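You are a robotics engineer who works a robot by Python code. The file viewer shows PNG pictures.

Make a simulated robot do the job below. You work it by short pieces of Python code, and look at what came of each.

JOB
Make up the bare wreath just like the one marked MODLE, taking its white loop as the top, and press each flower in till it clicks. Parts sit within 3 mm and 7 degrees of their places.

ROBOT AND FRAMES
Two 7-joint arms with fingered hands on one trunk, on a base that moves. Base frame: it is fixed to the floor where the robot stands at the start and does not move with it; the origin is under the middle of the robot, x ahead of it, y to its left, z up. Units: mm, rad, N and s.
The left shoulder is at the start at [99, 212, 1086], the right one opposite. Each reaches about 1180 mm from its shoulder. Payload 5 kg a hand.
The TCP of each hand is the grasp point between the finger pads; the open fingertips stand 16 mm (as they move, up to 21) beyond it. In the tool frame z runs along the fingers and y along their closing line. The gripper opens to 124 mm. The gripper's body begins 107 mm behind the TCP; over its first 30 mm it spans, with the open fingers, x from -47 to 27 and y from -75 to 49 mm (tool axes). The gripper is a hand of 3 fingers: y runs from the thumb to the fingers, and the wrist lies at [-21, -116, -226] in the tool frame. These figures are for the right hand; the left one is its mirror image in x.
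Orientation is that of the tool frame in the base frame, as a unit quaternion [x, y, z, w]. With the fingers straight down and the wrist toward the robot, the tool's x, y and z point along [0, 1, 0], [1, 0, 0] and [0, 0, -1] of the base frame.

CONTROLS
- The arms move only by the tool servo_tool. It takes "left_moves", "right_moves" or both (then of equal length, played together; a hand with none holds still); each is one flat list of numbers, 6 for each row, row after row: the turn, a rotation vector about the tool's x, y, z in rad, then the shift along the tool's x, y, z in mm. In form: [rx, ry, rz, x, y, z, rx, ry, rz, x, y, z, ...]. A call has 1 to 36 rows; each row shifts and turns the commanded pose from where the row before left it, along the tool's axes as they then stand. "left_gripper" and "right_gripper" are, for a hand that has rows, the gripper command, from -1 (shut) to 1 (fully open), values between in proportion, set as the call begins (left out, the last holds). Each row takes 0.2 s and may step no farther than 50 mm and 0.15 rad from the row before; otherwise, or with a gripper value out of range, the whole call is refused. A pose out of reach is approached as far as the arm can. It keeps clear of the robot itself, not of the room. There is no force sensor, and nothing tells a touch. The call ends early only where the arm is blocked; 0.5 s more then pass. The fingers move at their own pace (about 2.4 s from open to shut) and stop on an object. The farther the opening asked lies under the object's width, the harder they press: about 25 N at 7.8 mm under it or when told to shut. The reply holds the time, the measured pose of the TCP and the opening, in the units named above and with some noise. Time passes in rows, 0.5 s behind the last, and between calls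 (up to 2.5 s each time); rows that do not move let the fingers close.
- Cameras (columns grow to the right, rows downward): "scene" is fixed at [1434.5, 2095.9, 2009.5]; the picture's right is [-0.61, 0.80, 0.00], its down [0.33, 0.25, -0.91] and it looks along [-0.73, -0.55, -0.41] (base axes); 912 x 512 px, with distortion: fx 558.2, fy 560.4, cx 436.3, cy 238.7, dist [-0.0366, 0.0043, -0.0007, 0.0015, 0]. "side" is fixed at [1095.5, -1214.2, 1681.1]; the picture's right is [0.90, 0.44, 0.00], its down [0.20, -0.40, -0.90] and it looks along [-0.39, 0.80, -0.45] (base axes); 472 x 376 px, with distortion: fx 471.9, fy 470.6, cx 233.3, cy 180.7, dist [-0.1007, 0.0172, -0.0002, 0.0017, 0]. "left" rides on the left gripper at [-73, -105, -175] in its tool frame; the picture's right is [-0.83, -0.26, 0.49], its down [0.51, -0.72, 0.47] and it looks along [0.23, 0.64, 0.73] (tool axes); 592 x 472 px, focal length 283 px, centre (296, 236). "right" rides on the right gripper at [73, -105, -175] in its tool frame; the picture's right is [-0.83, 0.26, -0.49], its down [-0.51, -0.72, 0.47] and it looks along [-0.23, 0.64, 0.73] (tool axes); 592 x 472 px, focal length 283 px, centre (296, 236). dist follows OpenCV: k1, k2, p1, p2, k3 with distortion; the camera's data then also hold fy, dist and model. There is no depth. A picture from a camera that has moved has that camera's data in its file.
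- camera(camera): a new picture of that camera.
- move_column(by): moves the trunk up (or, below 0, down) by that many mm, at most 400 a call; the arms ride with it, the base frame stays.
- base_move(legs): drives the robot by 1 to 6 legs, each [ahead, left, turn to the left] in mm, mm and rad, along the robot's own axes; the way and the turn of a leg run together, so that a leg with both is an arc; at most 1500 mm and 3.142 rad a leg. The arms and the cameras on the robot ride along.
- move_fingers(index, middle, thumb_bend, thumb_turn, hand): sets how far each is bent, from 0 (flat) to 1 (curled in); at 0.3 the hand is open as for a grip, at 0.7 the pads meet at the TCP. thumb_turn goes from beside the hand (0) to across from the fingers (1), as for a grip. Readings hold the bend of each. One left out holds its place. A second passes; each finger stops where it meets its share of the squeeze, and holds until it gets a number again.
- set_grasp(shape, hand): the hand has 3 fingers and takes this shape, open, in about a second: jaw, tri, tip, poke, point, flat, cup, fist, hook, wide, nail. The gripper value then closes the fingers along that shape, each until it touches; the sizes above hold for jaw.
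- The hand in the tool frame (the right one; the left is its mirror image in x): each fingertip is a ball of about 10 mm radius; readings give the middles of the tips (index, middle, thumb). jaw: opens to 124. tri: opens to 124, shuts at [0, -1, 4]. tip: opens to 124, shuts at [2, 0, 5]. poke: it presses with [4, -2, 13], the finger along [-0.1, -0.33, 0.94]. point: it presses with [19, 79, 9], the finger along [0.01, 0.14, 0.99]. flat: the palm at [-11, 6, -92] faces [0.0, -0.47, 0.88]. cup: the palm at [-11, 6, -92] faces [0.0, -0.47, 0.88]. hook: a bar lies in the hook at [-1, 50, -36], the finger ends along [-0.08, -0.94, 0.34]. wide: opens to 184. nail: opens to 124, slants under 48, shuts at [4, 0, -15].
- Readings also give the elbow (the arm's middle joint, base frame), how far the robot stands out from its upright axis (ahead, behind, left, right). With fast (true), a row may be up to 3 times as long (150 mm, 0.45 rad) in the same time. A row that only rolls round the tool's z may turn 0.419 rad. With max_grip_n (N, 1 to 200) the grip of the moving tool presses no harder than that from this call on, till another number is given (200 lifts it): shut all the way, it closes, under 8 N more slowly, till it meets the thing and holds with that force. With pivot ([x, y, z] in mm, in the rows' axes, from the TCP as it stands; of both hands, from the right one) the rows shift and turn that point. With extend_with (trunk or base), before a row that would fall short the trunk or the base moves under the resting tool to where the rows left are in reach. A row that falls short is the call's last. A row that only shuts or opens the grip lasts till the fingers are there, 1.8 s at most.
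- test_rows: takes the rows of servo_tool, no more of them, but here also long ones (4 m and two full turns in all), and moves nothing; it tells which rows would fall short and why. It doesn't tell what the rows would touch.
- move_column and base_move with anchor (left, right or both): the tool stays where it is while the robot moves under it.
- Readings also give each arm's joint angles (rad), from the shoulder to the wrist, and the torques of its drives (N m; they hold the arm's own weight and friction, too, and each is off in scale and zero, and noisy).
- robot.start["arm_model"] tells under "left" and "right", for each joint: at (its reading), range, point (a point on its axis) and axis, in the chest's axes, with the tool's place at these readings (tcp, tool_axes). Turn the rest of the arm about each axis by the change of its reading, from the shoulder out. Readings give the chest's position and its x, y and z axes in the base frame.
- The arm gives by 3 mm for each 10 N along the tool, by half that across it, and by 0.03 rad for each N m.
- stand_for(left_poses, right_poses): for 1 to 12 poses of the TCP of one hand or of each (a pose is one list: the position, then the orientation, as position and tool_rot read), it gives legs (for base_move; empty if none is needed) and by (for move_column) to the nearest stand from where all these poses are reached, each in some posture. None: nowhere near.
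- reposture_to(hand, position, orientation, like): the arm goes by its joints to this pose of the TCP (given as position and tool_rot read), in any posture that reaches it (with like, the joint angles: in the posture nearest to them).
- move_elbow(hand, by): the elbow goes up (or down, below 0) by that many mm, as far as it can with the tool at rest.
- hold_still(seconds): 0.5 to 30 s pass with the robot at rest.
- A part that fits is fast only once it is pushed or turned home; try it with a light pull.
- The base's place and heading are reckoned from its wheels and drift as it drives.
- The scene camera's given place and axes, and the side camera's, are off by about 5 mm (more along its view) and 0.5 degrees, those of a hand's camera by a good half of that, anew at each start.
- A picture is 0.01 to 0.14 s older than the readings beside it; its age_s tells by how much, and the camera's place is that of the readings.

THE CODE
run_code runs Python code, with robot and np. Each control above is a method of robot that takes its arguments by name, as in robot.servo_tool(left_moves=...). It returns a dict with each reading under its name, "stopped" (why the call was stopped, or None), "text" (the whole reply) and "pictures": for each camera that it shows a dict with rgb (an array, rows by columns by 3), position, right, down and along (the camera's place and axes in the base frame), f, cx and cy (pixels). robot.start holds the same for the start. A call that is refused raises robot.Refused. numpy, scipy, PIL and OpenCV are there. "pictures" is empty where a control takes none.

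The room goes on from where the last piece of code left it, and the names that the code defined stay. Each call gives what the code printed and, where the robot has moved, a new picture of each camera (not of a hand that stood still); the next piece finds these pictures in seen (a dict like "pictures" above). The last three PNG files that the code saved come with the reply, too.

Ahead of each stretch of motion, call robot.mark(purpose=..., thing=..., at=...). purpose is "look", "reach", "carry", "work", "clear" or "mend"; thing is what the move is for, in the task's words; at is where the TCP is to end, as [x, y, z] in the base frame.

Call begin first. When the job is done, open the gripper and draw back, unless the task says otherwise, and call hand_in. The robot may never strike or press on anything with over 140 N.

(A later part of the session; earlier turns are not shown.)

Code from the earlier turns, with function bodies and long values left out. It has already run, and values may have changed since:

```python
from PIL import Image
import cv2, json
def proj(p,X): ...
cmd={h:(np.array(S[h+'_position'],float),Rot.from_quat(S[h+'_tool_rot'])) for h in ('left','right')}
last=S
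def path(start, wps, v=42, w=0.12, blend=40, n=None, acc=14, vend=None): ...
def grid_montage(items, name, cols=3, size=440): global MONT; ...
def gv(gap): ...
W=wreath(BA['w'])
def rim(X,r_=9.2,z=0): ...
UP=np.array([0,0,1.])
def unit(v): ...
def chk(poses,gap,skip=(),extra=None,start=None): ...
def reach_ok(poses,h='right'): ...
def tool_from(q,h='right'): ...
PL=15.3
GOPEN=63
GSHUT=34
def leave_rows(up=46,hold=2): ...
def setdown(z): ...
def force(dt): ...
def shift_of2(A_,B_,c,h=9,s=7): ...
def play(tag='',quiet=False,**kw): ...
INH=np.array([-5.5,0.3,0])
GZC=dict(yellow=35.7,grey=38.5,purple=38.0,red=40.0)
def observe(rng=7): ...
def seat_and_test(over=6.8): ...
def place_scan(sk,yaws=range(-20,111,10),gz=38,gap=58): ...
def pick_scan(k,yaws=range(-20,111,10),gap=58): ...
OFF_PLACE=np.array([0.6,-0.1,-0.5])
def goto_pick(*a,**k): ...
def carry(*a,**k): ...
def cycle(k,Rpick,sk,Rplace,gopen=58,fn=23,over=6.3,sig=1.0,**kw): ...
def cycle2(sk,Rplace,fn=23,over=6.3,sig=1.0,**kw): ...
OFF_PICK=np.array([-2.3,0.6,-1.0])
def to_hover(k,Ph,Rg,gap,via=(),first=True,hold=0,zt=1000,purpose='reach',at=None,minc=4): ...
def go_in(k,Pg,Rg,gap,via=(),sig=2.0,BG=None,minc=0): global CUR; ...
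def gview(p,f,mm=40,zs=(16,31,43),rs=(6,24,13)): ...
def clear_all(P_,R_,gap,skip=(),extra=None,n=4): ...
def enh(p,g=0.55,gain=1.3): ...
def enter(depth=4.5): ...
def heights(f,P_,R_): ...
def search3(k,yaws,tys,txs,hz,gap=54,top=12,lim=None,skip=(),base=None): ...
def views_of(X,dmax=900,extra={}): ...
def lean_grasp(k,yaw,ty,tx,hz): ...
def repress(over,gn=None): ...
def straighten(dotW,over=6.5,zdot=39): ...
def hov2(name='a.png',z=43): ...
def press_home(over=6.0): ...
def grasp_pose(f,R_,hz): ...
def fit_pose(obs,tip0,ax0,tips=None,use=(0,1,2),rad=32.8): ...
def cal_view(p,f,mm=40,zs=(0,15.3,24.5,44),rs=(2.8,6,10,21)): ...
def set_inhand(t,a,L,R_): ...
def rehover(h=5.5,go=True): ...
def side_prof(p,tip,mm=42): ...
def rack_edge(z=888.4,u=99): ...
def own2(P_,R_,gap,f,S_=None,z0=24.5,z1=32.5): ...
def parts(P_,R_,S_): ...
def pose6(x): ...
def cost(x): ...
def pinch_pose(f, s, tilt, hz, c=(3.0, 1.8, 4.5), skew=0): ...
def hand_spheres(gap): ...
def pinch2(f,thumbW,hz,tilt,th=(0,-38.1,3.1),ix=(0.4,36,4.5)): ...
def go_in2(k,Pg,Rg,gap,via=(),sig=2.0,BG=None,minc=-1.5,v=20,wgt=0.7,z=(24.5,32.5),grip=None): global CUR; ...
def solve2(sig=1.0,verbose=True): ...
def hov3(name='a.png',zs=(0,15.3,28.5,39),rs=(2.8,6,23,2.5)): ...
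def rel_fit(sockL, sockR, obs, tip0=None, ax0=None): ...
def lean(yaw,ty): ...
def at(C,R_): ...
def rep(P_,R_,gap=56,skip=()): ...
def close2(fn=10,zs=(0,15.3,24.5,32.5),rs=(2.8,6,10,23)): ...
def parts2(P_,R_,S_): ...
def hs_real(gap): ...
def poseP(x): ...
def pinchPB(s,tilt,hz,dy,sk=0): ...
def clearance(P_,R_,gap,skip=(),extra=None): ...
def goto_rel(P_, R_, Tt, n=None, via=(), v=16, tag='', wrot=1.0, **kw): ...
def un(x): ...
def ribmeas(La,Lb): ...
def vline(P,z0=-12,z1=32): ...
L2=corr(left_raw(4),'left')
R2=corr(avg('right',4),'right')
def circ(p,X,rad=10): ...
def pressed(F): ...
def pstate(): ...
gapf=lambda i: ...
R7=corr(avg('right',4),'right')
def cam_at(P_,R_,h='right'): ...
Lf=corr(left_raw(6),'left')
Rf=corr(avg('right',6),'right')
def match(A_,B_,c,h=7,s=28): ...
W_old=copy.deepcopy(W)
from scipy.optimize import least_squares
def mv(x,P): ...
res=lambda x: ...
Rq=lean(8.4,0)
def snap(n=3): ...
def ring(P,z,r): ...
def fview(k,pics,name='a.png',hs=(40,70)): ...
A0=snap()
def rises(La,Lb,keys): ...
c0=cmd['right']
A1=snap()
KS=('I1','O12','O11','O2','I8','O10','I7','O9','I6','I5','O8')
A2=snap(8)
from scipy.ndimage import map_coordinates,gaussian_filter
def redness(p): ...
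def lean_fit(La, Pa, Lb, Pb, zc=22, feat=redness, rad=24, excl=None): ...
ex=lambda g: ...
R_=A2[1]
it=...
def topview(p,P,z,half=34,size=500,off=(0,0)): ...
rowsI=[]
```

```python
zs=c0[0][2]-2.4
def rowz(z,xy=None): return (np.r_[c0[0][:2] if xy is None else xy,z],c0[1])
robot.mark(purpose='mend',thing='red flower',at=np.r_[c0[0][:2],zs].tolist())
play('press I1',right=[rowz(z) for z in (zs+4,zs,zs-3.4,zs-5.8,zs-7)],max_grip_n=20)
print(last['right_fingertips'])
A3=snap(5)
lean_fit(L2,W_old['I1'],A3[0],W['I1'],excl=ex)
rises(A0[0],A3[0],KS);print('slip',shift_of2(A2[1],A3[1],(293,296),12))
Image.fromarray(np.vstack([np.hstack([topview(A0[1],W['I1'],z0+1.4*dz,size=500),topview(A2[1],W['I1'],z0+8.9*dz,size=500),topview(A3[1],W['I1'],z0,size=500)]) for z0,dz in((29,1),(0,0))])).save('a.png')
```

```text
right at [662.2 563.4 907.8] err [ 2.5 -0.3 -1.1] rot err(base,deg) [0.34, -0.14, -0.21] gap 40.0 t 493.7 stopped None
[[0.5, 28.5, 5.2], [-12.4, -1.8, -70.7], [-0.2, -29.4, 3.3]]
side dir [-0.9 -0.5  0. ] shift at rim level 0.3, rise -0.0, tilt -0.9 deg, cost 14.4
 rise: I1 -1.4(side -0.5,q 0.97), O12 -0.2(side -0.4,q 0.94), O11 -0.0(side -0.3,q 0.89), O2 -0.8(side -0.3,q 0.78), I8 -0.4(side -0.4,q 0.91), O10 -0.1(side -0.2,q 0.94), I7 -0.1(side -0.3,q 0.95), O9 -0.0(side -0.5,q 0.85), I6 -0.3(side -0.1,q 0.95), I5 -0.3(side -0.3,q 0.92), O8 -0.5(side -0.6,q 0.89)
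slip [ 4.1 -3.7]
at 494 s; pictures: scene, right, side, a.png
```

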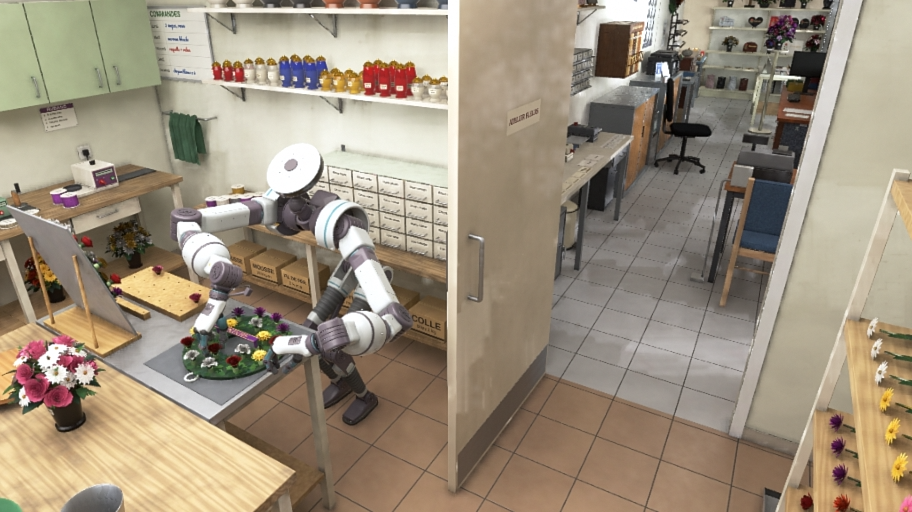

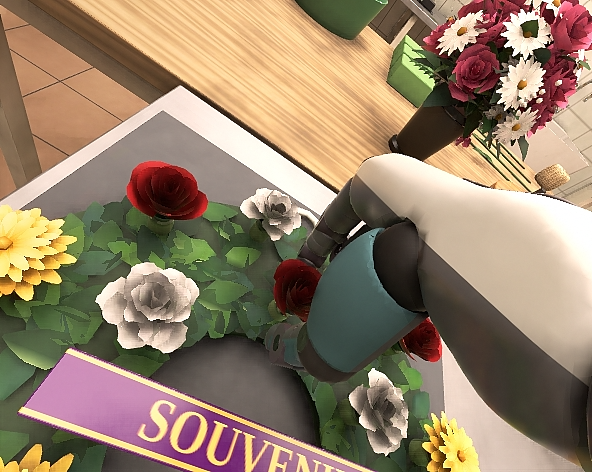

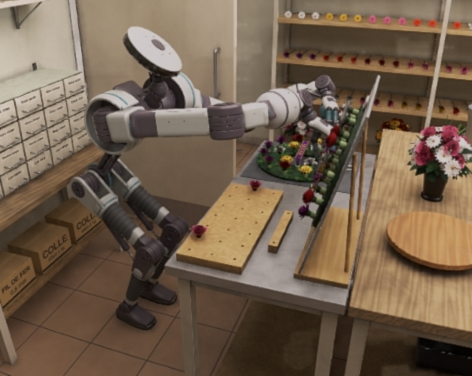

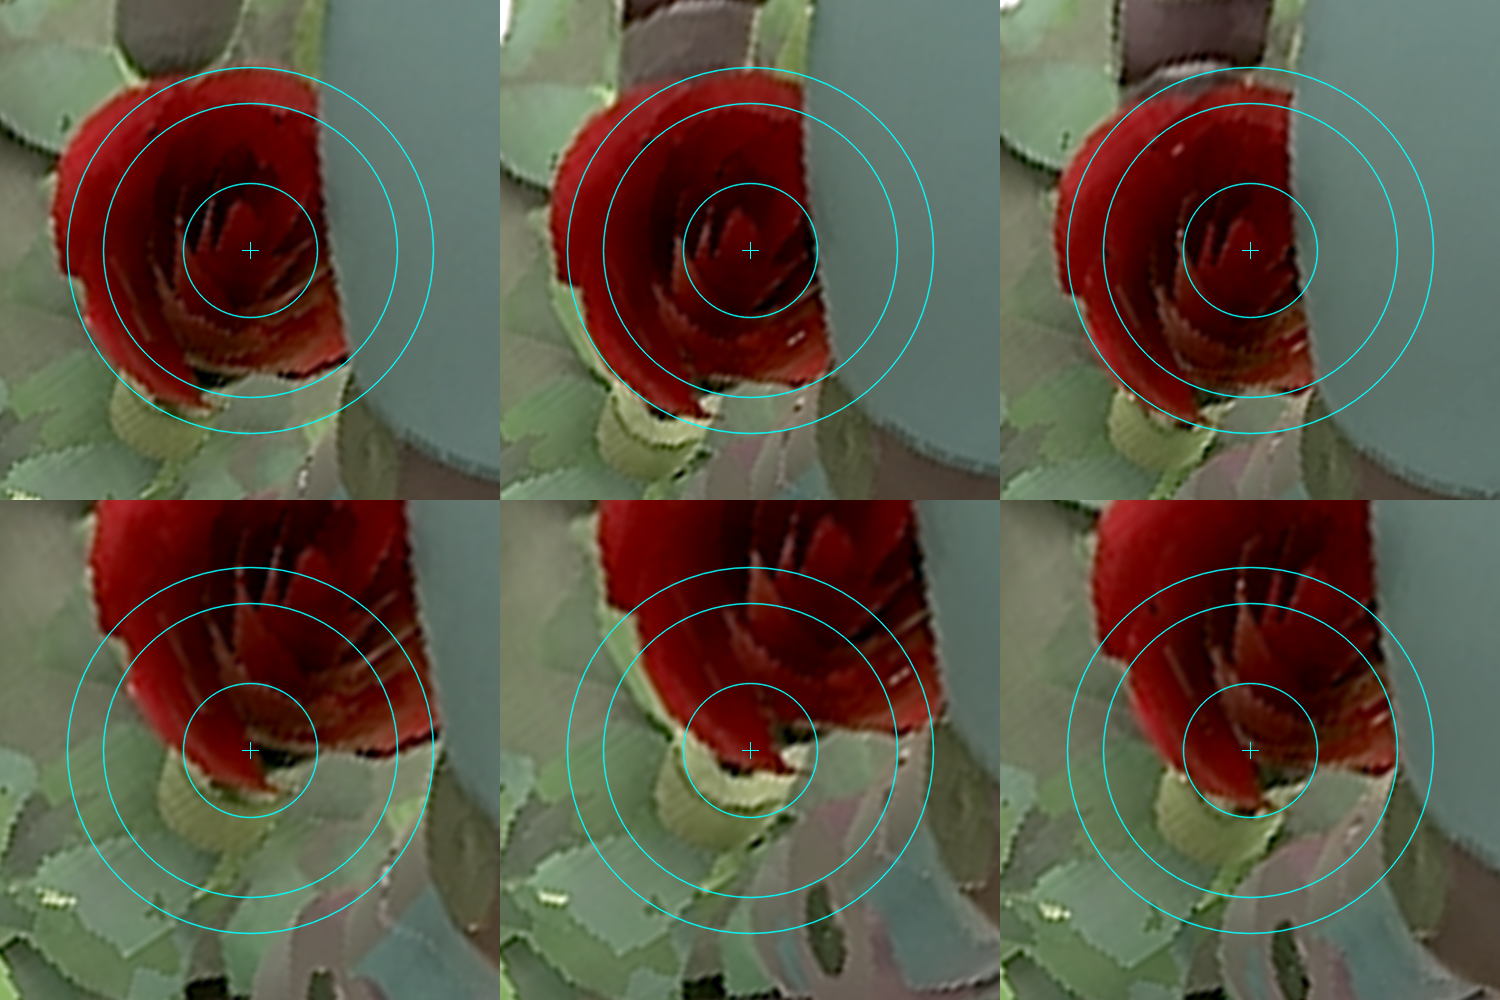

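```python
print(GZC,INH,GOPEN,OFF_PICK,OFF_PLACE)
Tt=tool_from(A3[1]);tp=Tt[0]+Tt[1].apply(last['right_fingertips'])-W['I1'];print(np.round(tp,1))
print(np.round(force(np.array(last['right_joint torques'])-np.array(last['right_joint torques'])),1))
```

```text
{'yellow': 33.3, 'grey': 36.8, 'purple': 37.5, 'red': 40.0} [-5.5  0.3  0. ] 63 [-2.3  0.6 -1. ] [ 0.6 -0.1 -0.5]
[[ 27.2   4.7   8.7]
 [ -1.  -12.8  84.5]
 [-30.   -4.3  10.5]]
[-0. -0. -0.]
at 494 s; pictures: none, as the robot has not moved
```

```python
c3=cmd['right'];Pn=c3[0]+np.array([2.0,0.2,13.2])
play('regrip',right=[c3,((c3[0]+Pn)/2,c3[1]),(Pn,c3[1])],right_gripper=gv(56))
B0=snap(4);Tt=tool_from(B0[1]);print(np.round(Tt[0]+Tt[1].apply(last['right_fingertips'])-W['I1'],1))
lean_fit(L2,W_old['I1'],B0[0],W['I1'],excl=ex);rises(A0[0],B0[0],KS)
fview('I1',[A0,B0])
```

```text
right at [663.4 563.9 921.4] err [ 1.7 -0.  -0.7] rot err(base,deg) [0.19, -0.31, -0.12] gap 56.4 t 495.9 stopped None
[[ 38.8   5.8  23. ]
 [ -1.  -14.9  84.7]
 [-37.7  -6.6  22.9]]
side dir [-0.9 -0.5  0. ] shift at rim level 0.9, rise 0.3, tilt -0.7 deg, cost 15.1
 rise: I1 -1.0(side -0.6,q 0.96), O12 -0.1(side -0.1,q 0.96), O11 0.0(side -0.2,q 0.96), O2 -0.0(side -0.3,q 0.95), I8 -0.1(side -0.1,q 0.95), O10 0.0(side -0.0,q 0.98), I7 -0.1(side -0.0,q 0.99), O9 -0.1(side 0.0,q 0.91), I6 -0.1(side -0.0,q 0.98), I5 -0.2(side -0.1,q 0.97), O8 -0.1(side -0.1,q 0.93)
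at 496 s; pictures: scene, right, side, a.png
```

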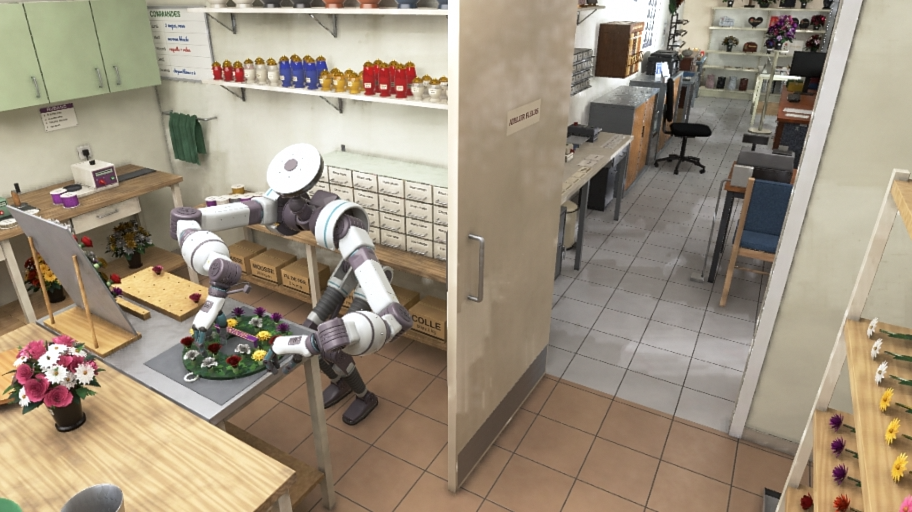

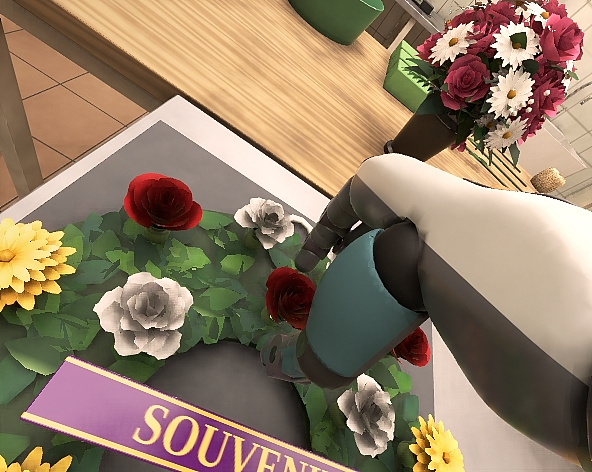

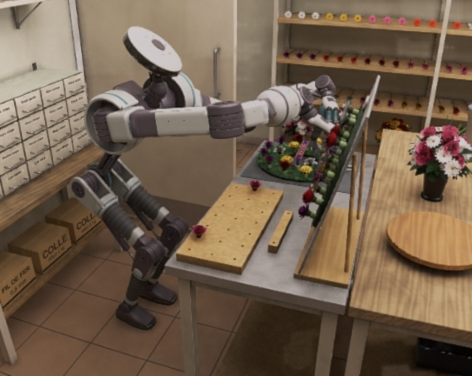

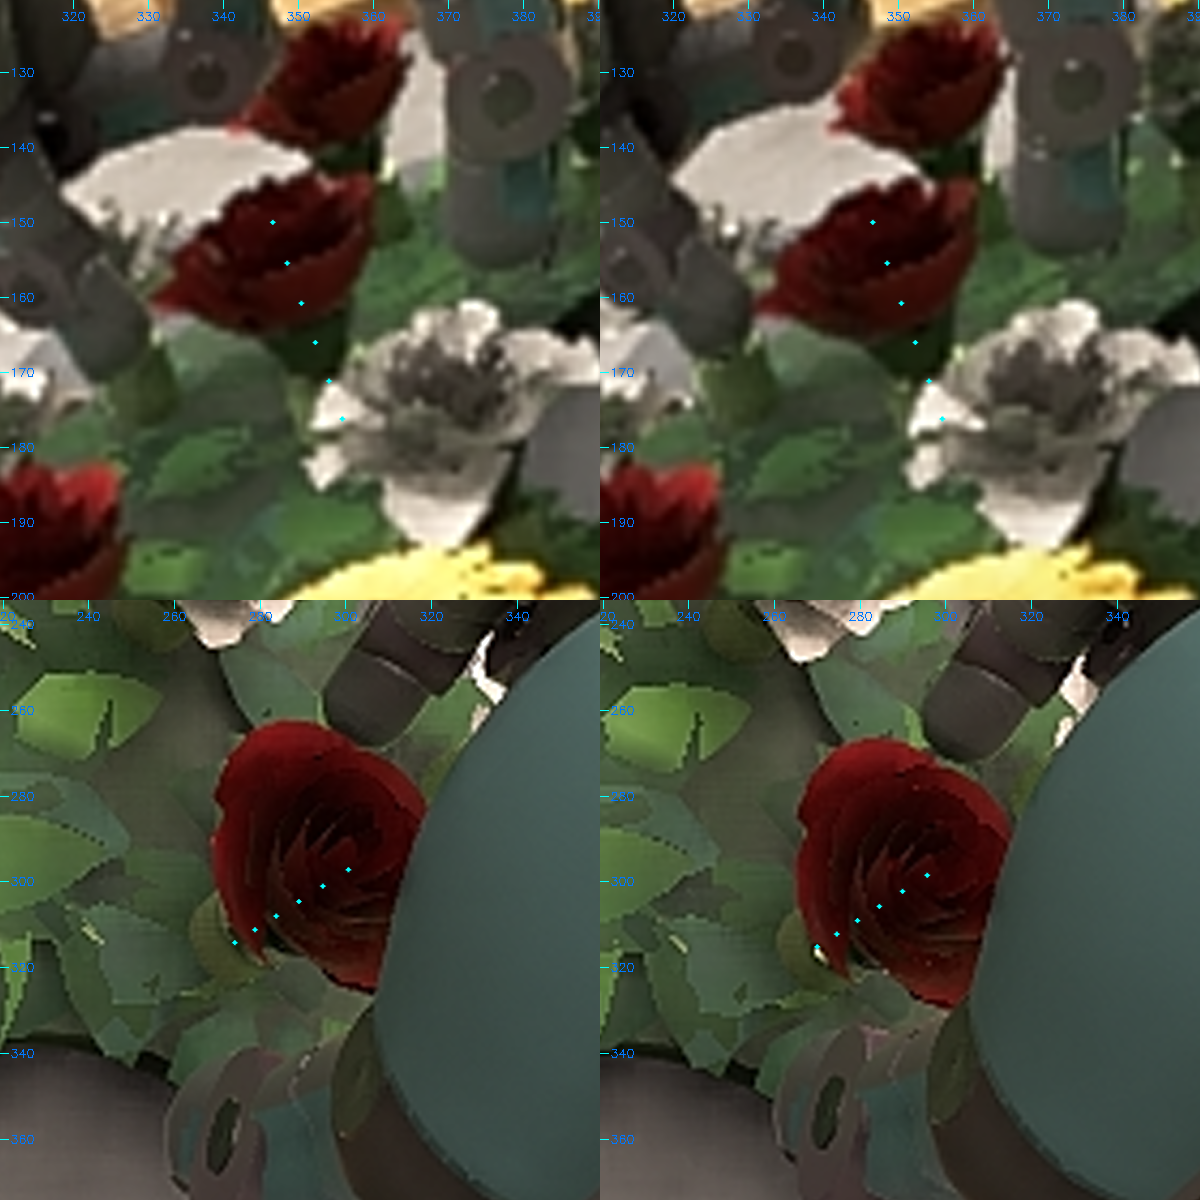

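```python
c0=(cmd['right'][0]-UP*1.2,cmd['right'][1])
play('pinch',right=[c0,c0],right_gripper=gv(GSHUT),max_grip_n=23)
print(last['right_fingertips']);e0=np.array(last['right_position'])-cmd['right'][0]
B1=snap(3);lean_fit(L2,W_old['I1'],B1[0],W['I1'],excl=ex);rises(B0[0],B1[0],KS)
zs=c0[0][2]
play('press I1',right=[rowz(z) for z in (zs-3.2,zs-5.6,zs-6.8)])
print(last['right_fingertips'],'give',np.round(np.array(last['right_position'])-cmd['right'][0]-e0,1))
B2=snap(4);lean_fit(L2,W_old['I1'],B2[0],W['I1'],excl=ex);rises(B0[0],B2[0],KS);print('slip',shift_of2(B1[1],B2[1],(290,298),12))
fview('I1',[B0,B1,B2])
```

```text
right at [662.3 562.7 918.2] err [ 0.6 -1.2 -2.7] rot err(base,deg) [0.19, -0.31, -0.12] gap 46.4 t 496.8 stopped None
[[1.5, 30.1, 4.6], [-13.5, -4.7, -61.2], [0.2, -34.7, 4.0]]
side dir [-0.9 -0.5  0. ] shift at rim level 0.3, rise -0.0, tilt -0.7 deg, cost 11.5
 rise: I1 -0.1(side -0.2,q 0.99), O12 -0.1(side -0.2,q 0.96), O11 -0.0(side 0.1,q 0.96), O2 0.0(side -0.1,q 0.92), I8 -0.1(side -0.2,q 0.96), O10 0.0(side -0.1,q 0.98), I7 0.0(side -0.1,q 0.99), O9 -0.1(side -0.3,q 0.88), I6 -0.0(side -0.2,q 0.98), I5 -0.1(side -0.1,q 0.96), O8 -0.2(side -0.3,q 0.92)
right at [662.  562.7 918. ] err [ 0.3 -1.2  3.9] rot err(base,deg) [0.35, -0.3, -0.21] gap 44.1 t 497.7 stopped None
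[[1.5, 30.1, 4.6], [-11.7, -3.8, -70.3], [-0.4, -32.7, 3.0]] give [-0.3  0.   6.6]
side dir [-0.9 -0.5  0. ] shift at rim level -0.4, rise -0.7, tilt -0.9 deg, cost 11.6
 rise: I1 -1.0(side -1.5,q 0.97), O12 -0.7(side -1.1,q 0.90), O11 -0.5(side -0.9,q 0.87), O2 -0.7(side -1.9,q 0.91), I8 -1.0(side -1.5,q 0.92), O10 -0.6(side -1.5,q 0.98), I7 -0.9(side -1.3,q 0.98), O9 -0.8(side -1.7,q 0.84), I6 -0.8(side -1.5,q 0.98), I5 -1.0(side -1.4,q 0.94), O8 -1.2(side -1.7,q 0.90)
slip [ 0.  -0.2]
at 498 s; pictures: scene, right, side, a.png
```

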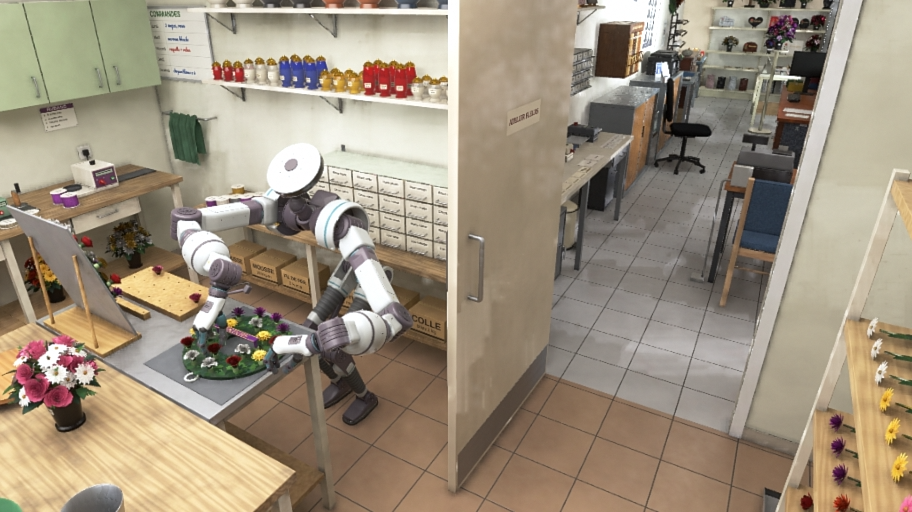

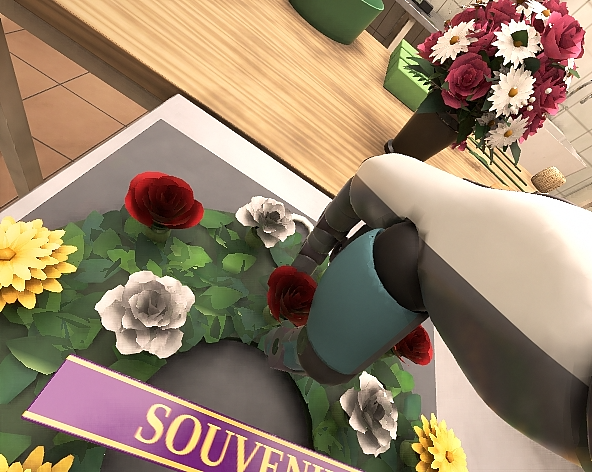

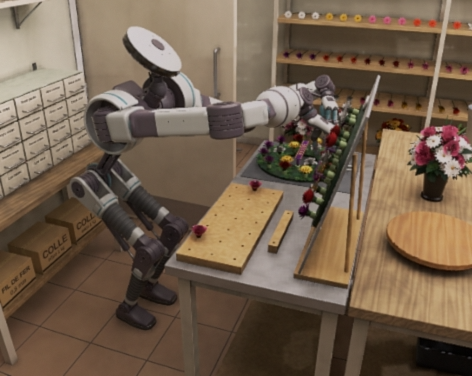

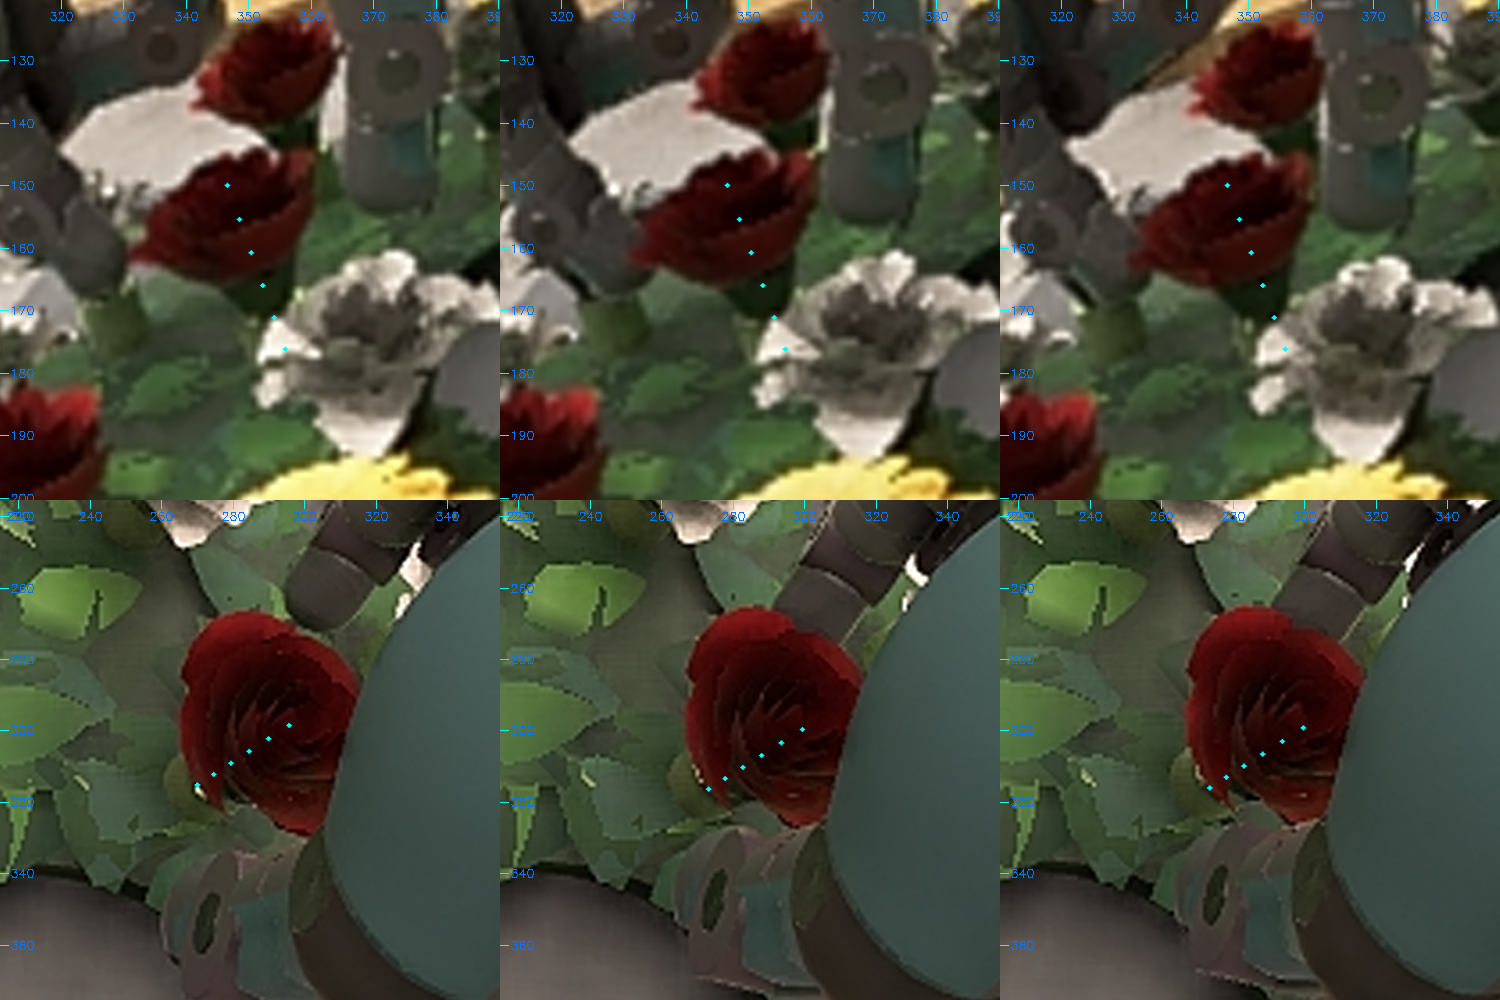

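```python
play('pull I1',right=[rowz(z) for z in (zs-2.5,zs+1.5,zs+4)])
B3=snap(4);rises(B1[0],B3[0],KS);print('own view of wreath moved',shift_of2(B1[1],B3[1],(215,300),22),'flower slip',shift_of2(B1[1],B3[1],(290,298),12))
fview('I1',[B1,B3])
```

```text
right at [663.2 565.  919.9] err [ 1.5  1.1 -5. ] rot err(base,deg) [0.26, -0.22, -0.21] gap 43.3 t 498.6 stopped None
 rise: I1 0.1(side -0.9,q 0.97), O12 0.3(side -0.3,q 0.92), O11 0.5(side -0.5,q 0.89), O2 0.4(side -1.5,q 0.81), I8 0.4(side -0.4,q 0.92), O10 0.4(side -0.3,q 0.97), I7 0.4(side -0.2,q 0.96), O9 0.2(side 0.1,q 0.96), I6 0.4(side -0.4,q 0.97), I5 0.1(side -0.7,q 0.93), O8 0.3(side -0.1,q 0.93)
own view of wreath moved [-0.1  0. ] flower slip [-0.1 -0.6]
at 499 s; pictures: scene, side, a.png
```

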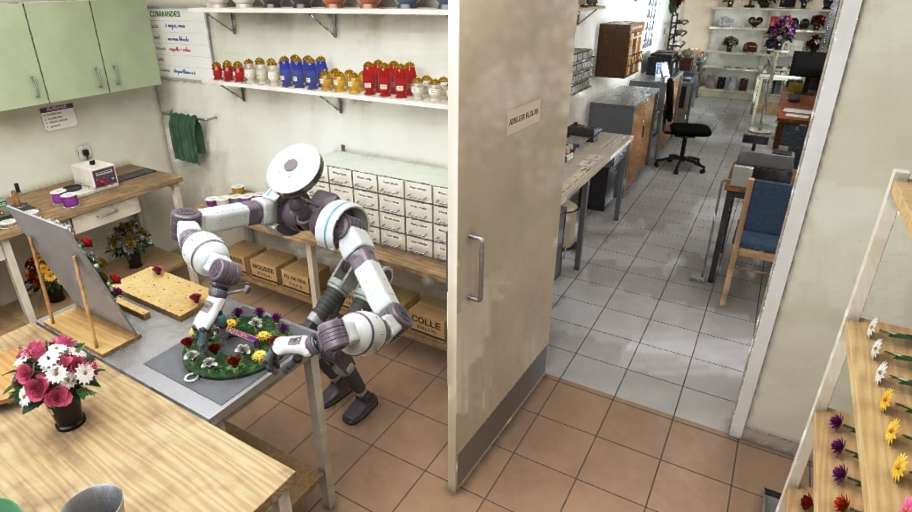

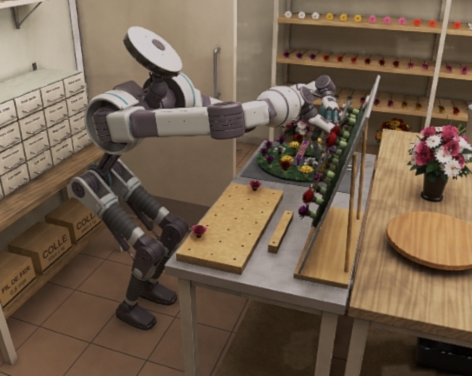

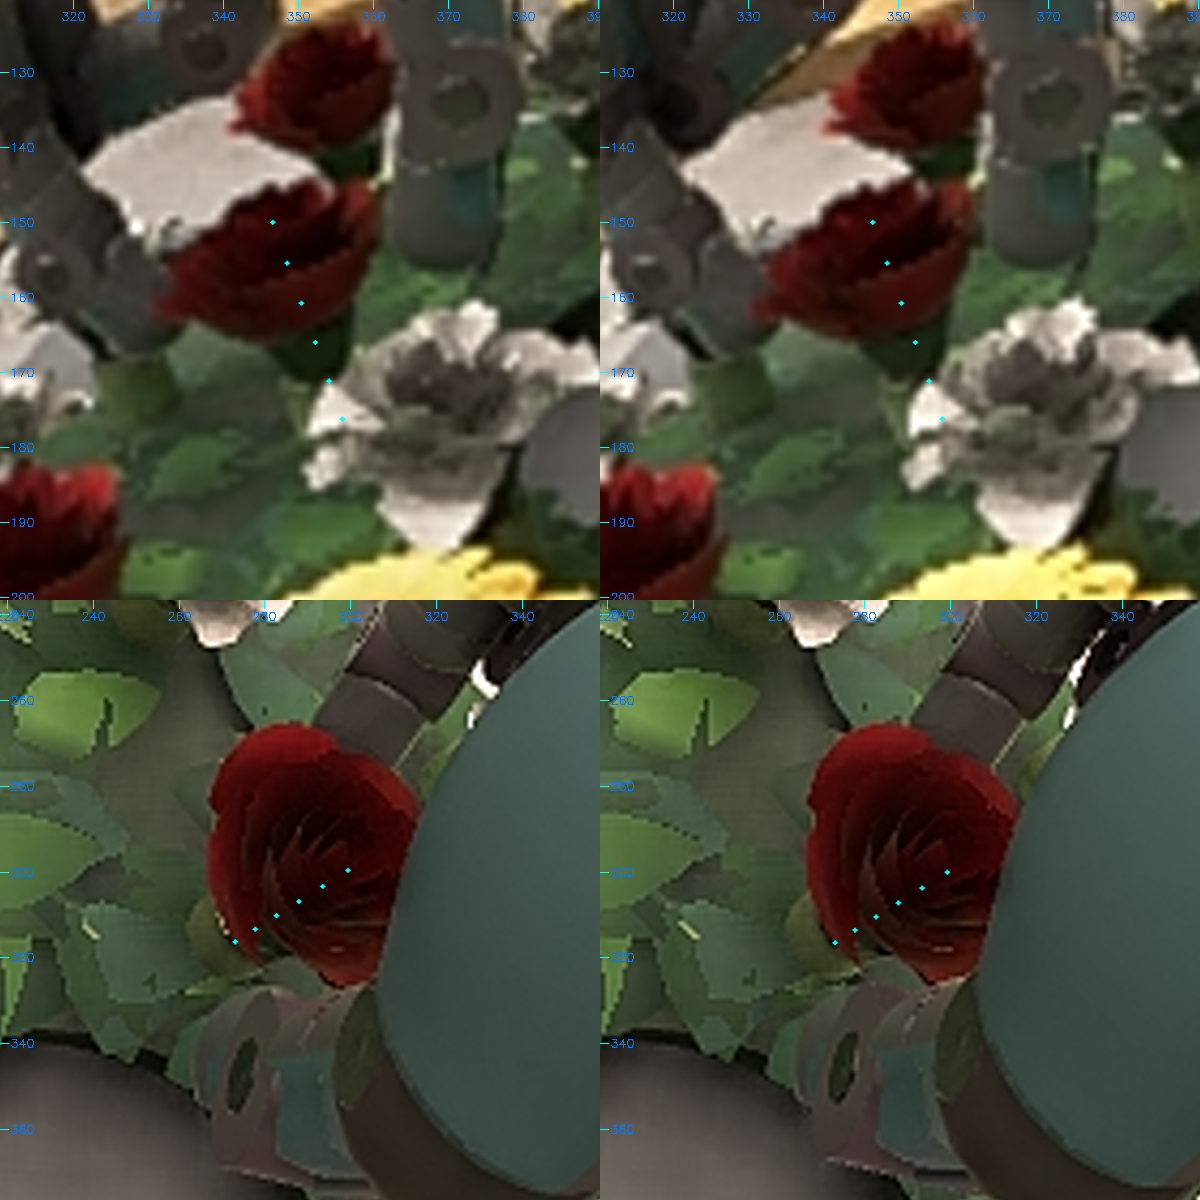

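```python
robot.mark(purpose='clear',thing='red flower',at=(cmd['right'][0]+UP*45).tolist())
setdown(zs+0.5)
P5c=W['I5']+np.array([-1.0,0,0])+UP*(18+4.3+1.8)+np.array([0.6,0.2,0])
rows,top=leave_rows(54,hold=1)
ps=rows+path(rows[-1],[top,(P5c+UP*60,Rq),(P5c,Rq)],v=42,blend=22,acc=20,vend=7)
print(len(ps),chk(ps,62,skip=('I1','I5')),reach_ok(ps))
for i,(p,r) in enumerate(ps): print(np.round(p,1), clearance(p,r,62))
```

```text
13 (8.5, 'O12', 0) True
[661.7 563.9 921.4] (5.462953828924469, 'I1')
[661.7 563.9 929.4] (5.762149420110568, 'I1')
[661.7 563.9 945.4] (14.119949309126767, 'I1')
[660.7 563.8 963.8] (30.12016039021932, 'I1')
[634.  559.8 975.7] (36.13408718262651, 'ribbon')
[594.  553.8 976. ] (34.25215098223605, 'ribbon')
[553.9 547.8 976.3] (37.44801130412215, 'ribbon')
[513.9 541.8 976.6] (35.70352651748588, 'ribbon')
[482.9 537.1 974.5] (37.423133784022255, 'I5')
[472.9 535.6 957.5] (24.696384765787208, 'I5')
[472.8 535.6 937.3] (9.409218960178325, 'I5')
[472.8 535.6 923.7] (6.640814935402908, 'I5')
[472.8 535.6 916.9] (6.640814935405693, 'I5')
at 499 s; pictures: scene, side
```

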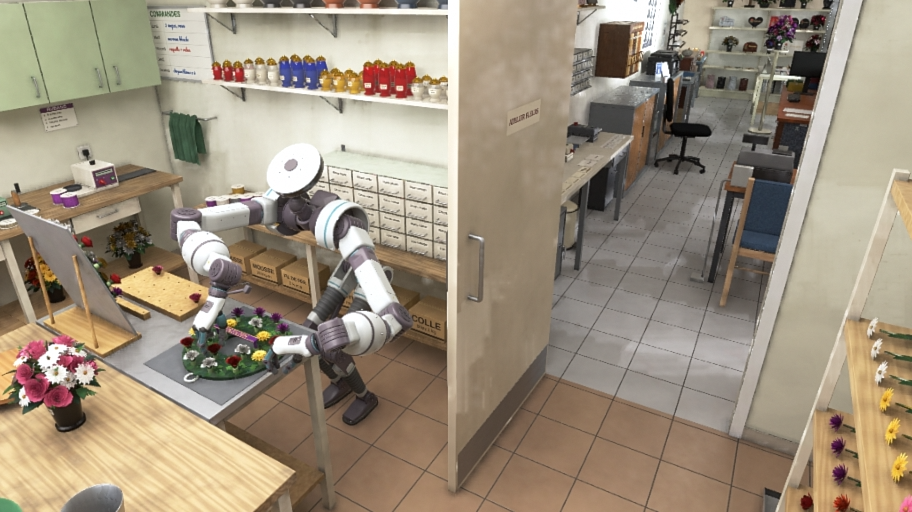

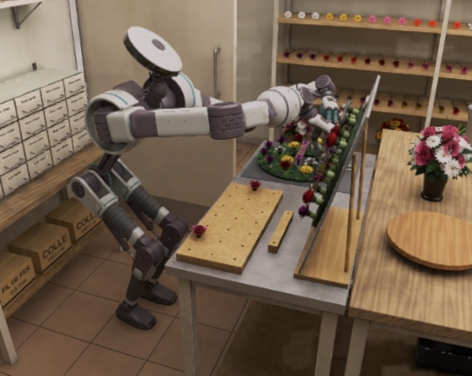

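```python
robot.mark(purpose='mend',thing='grey flower',at=P5c.tolist())
play('to I5',right=ps,right_gripper=gv(62))
C0=snap(4);Tt=tool_from(C0[1]);print(np.round(Tt[0]+Tt[1].apply(last['right_fingertips'])-W['I5'],1))
KS5=('I5','I1','O5','O6','O8','I6','I4','O4','I7','O9','O10')
rises(B0[0],C0[0],KS5);lean_fit(L2,W_old['I1'],C0[0],W['I1'],excl=ex)
grid_montage([(p,tuple(proj(p,W['I5']+[0,0,15])),h,proj(p,vline(W['I5'])),proj(p,ring(W['I5'],17,23))) for p,h in zip(C0,(65,75))],'a.png',cols=2,size=720)
```

```text
right at [474.  535.2 915.8] err [ 1.2 -0.4 -1.1] rot err(base,deg) [0.26, -0.22, -0.05] gap 62.3 t 503.3 stopped None
[[ 39.9   6.3  15.5]
 [ -3.  -14.3  77.5]
 [-42.1  -6.1  17.8]]
 rise: I5 -0.1(side -1.5,q 0.78), I1 -0.1(side -1.5,q 0.95), O5 -0.4(side -1.5,q 0.56), O6 8.7(side 11.3,q 0.49), O8 -0.3(side -1.6,q 0.92), I6 0.1(side -1.2,q 0.97), I4 0.5(side -15.4,q 0.35), O4 -3.1(side -7.5,q 0.59), I7 0.2(side -1.1,q 0.98), O9 0.1(side -1.2,q 0.88), O10 0.2(side -1.0,q 0.93)
side dir [-0.9 -0.5  0. ] shift at rim level -0.8, rise 0.3, tilt -1.2 deg, cost 7.2
at 503 s; pictures: scene, right, side, a.png
```

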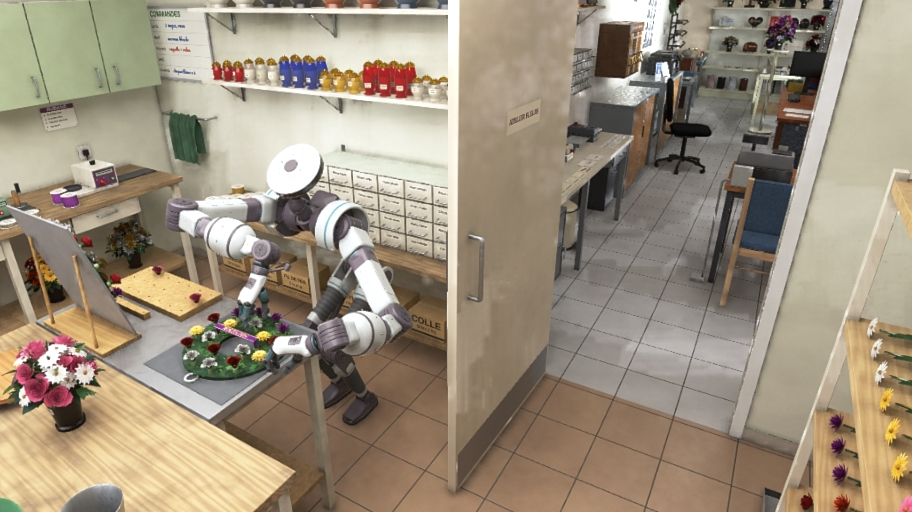

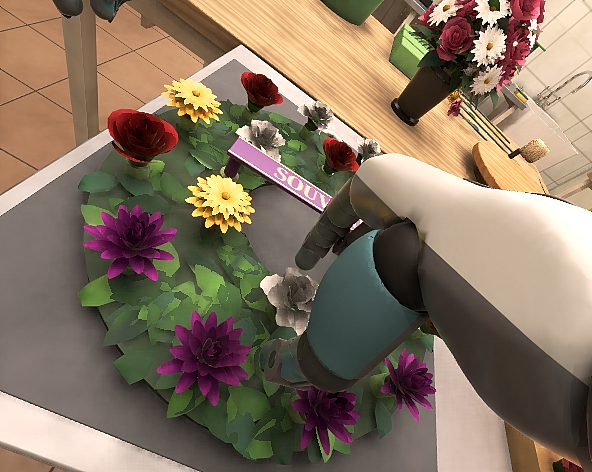

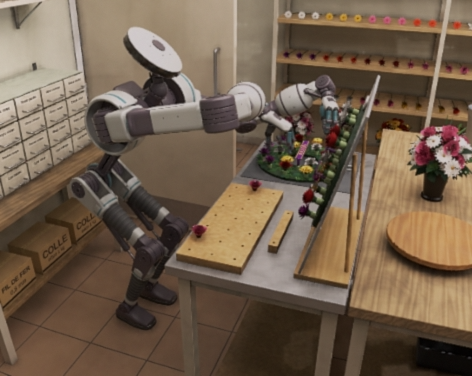

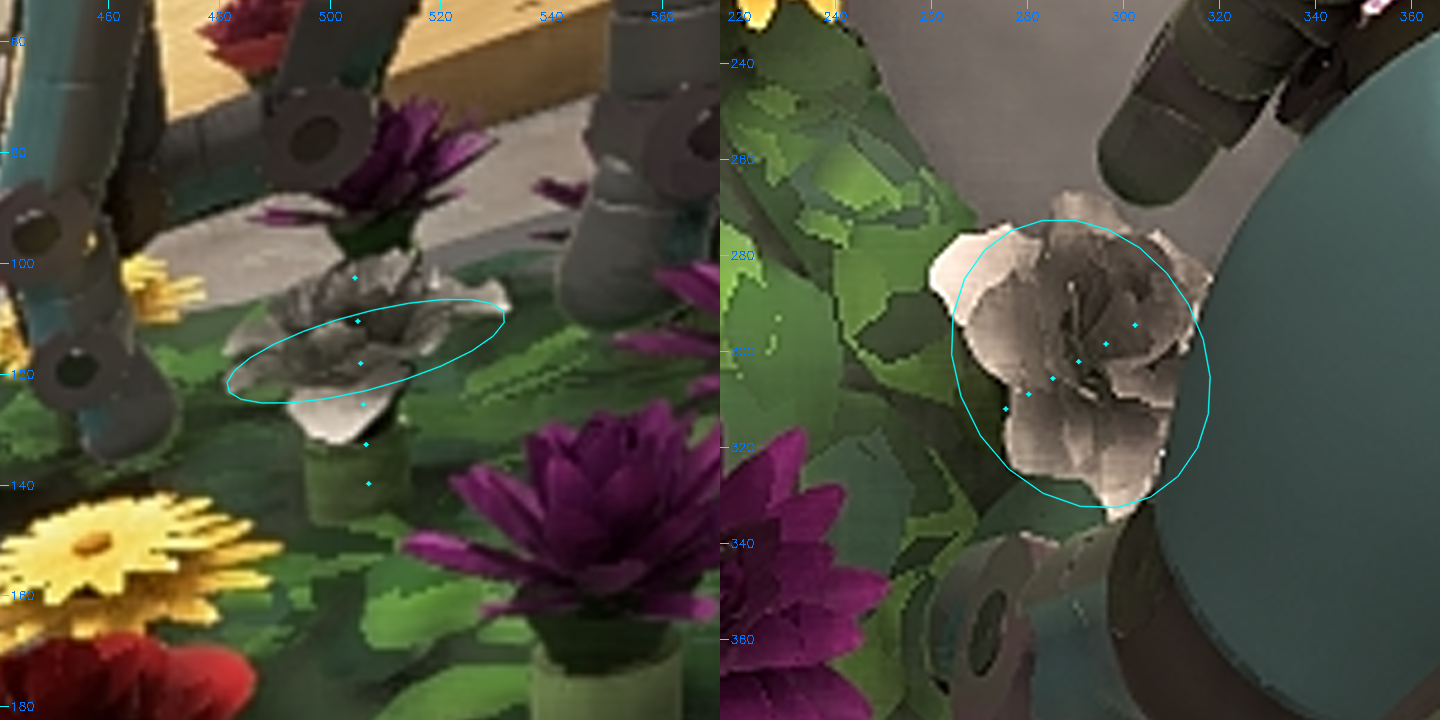

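```python
c0=(cmd['right'][0]+np.array([2.2,0.5,1.4]),cmd['right'][1])
play('pinch',right=[c0,c0],right_gripper=gv(GSHUT),max_grip_n=23)
e0=np.array(last['right_position'])-cmd['right'][0]
C1=snap(3);Tt=tool_from(C1[1]);print(np.round(Tt[0]+Tt[1].apply(last['right_fingertips'])-W['I5'],1),last['right_fingertips'])
KS5=('I5','I1','O8','I6','I7','O9','O10');rises(C0[0],C1[0],KS5)
ok=42<last['right_finger_gap']<50
if ok:
    zs=c0[0][2]
    play('press I5',right=[rowz(z) for z in (zs-3.2,zs-5.6,zs-6.8)])
    print(last['right_fingertips'],'give',np.round(np.array(last['right_position'])-cmd['right'][0]-e0,1))
    C2=snap(4);rises(C0[0],C2[0],KS5);print('slip',shift_of2(C1[1],C2[1],(290,298),12))
    fview('I5',[C0,C1,C2],hs=(50,70))
else: fview('I5',[C0,C1],hs=(50,70))
```

```text
right at [476.2 534.6 915.5] err [ 1.2 -1.5 -2.8] rot err(base,deg) [0.26, -0.22, -0.05] gap 46.3 t 504.4 stopped None
[[ 32.6   6.7  17.6]
 [ -1.3 -12.2  83.4]
 [-32.9  -4.9  19.1]] [[1.5, 31.5, 5.0], [-12.0, -4.6, -61.0], [-0.4, -35.0, 3.2]]
 rise: I5 0.1(side 0.0,q 0.93), I1 0.2(side -0.0,q 0.99), O8 -0.1(side 0.1,q 0.95), I6 0.1(side 0.1,q 0.99), I7 0.0(side 0.1,q 0.99), O9 0.0(side 0.1,q 0.98), O10 0.1(side 0.0,q 0.99)
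right at [475.1 535.2 914.7] err [ 0.1 -0.9  3.2] rot err(base,deg) [0.35, -0.3, -0.12] gap 45.4 t 505.4 stopped None
[[1.5, 31.5, 5.0], [-11.5, -3.1, -70.1], [-0.1, -34.1, 2.7]] give [-1.1  0.6  6. ]
 rise: I5 -0.9(side -1.0,q 0.84), I1 -0.4(side -0.3,q 0.95), O8 -0.8(side -0.9,q 0.93), I6 -0.7(side -1.1,q 0.96), I7 -0.8(side -1.1,q 0.95), O9 -0.7(side -0.9,q 0.94), O10 -0.5(side -1.2,q 0.93)
slip [ 0.7 -0.2]
at 505 s; pictures: scene, right, side, a.png
```

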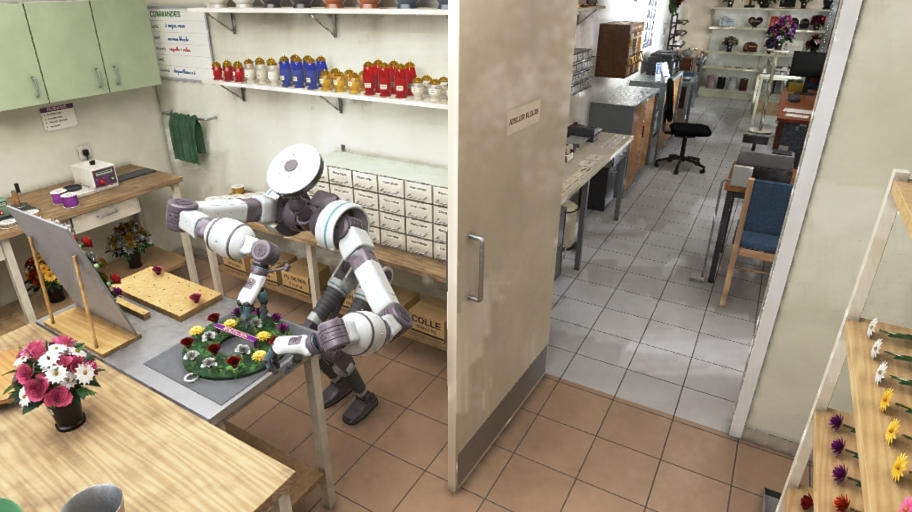

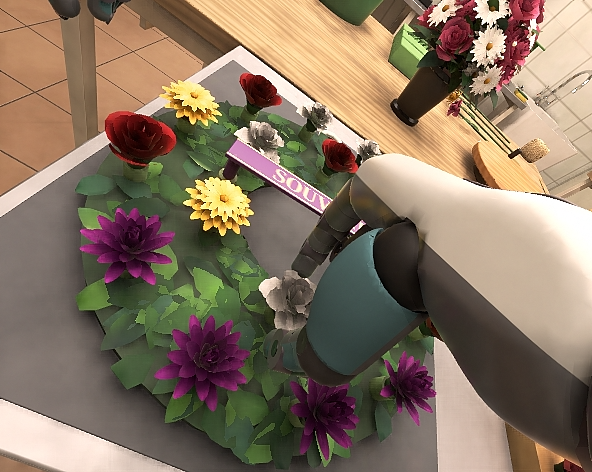

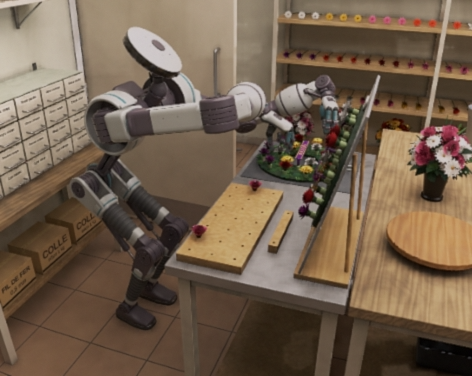

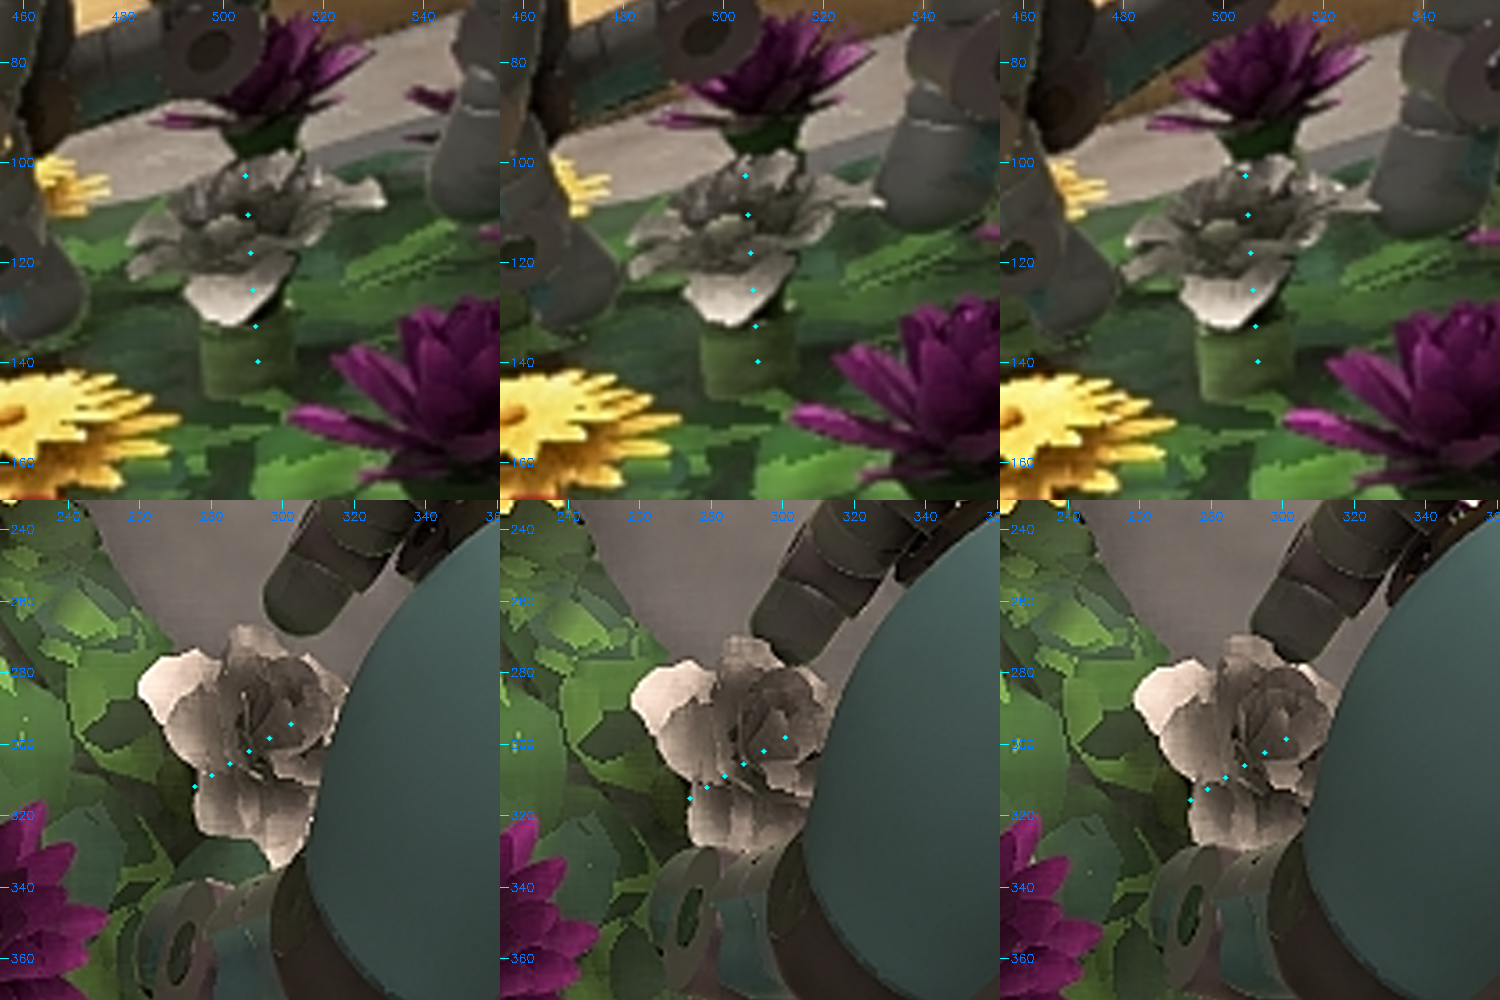

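```python
play('pull I5',right=[rowz(z) for z in (zs-2.5,zs+1.5,zs+4.5)])
C3=snap(4);rises(C1[0],C3[0],KS5);print('own view of wreath moved',shift_of2(C1[1],C3[1],(215,300),22),'flower slip',shift_of2(C1[1],C3[1],(290,298),12))
P=W['I5']+[1.8,0,-6];uv=proj(C1[0],P);print('socket',match(C1[0],C3[0],uv,7,6))
fview('I5',[C1,C3],hs=(50,70))
```

```text
right at [475.9 536.2 920.3] err [ 0.9  0.1 -2.5] rot err(base,deg) [0.19, -0.31, -0.12] gap 44.8 t 506.7 stopped None
 rise: I5 5.2(side -0.4,q 0.78), I1 -0.4(side -0.1,q 0.97), O8 -0.6(side -0.8,q 0.92), I6 -0.3(side -0.0,q 0.95), I7 -0.7(side -1.0,q 0.94), O9 -0.2(side -0.3,q 0.90), O10 -0.4(side -0.1,q 0.91)
own view of wreath moved [-1.8  2.2] flower slip [0. 0.]
socket (array([-0.3, -4.9]), np.float32(0.9084566))
at 507 s; pictures: scene, right, side, a.png
```

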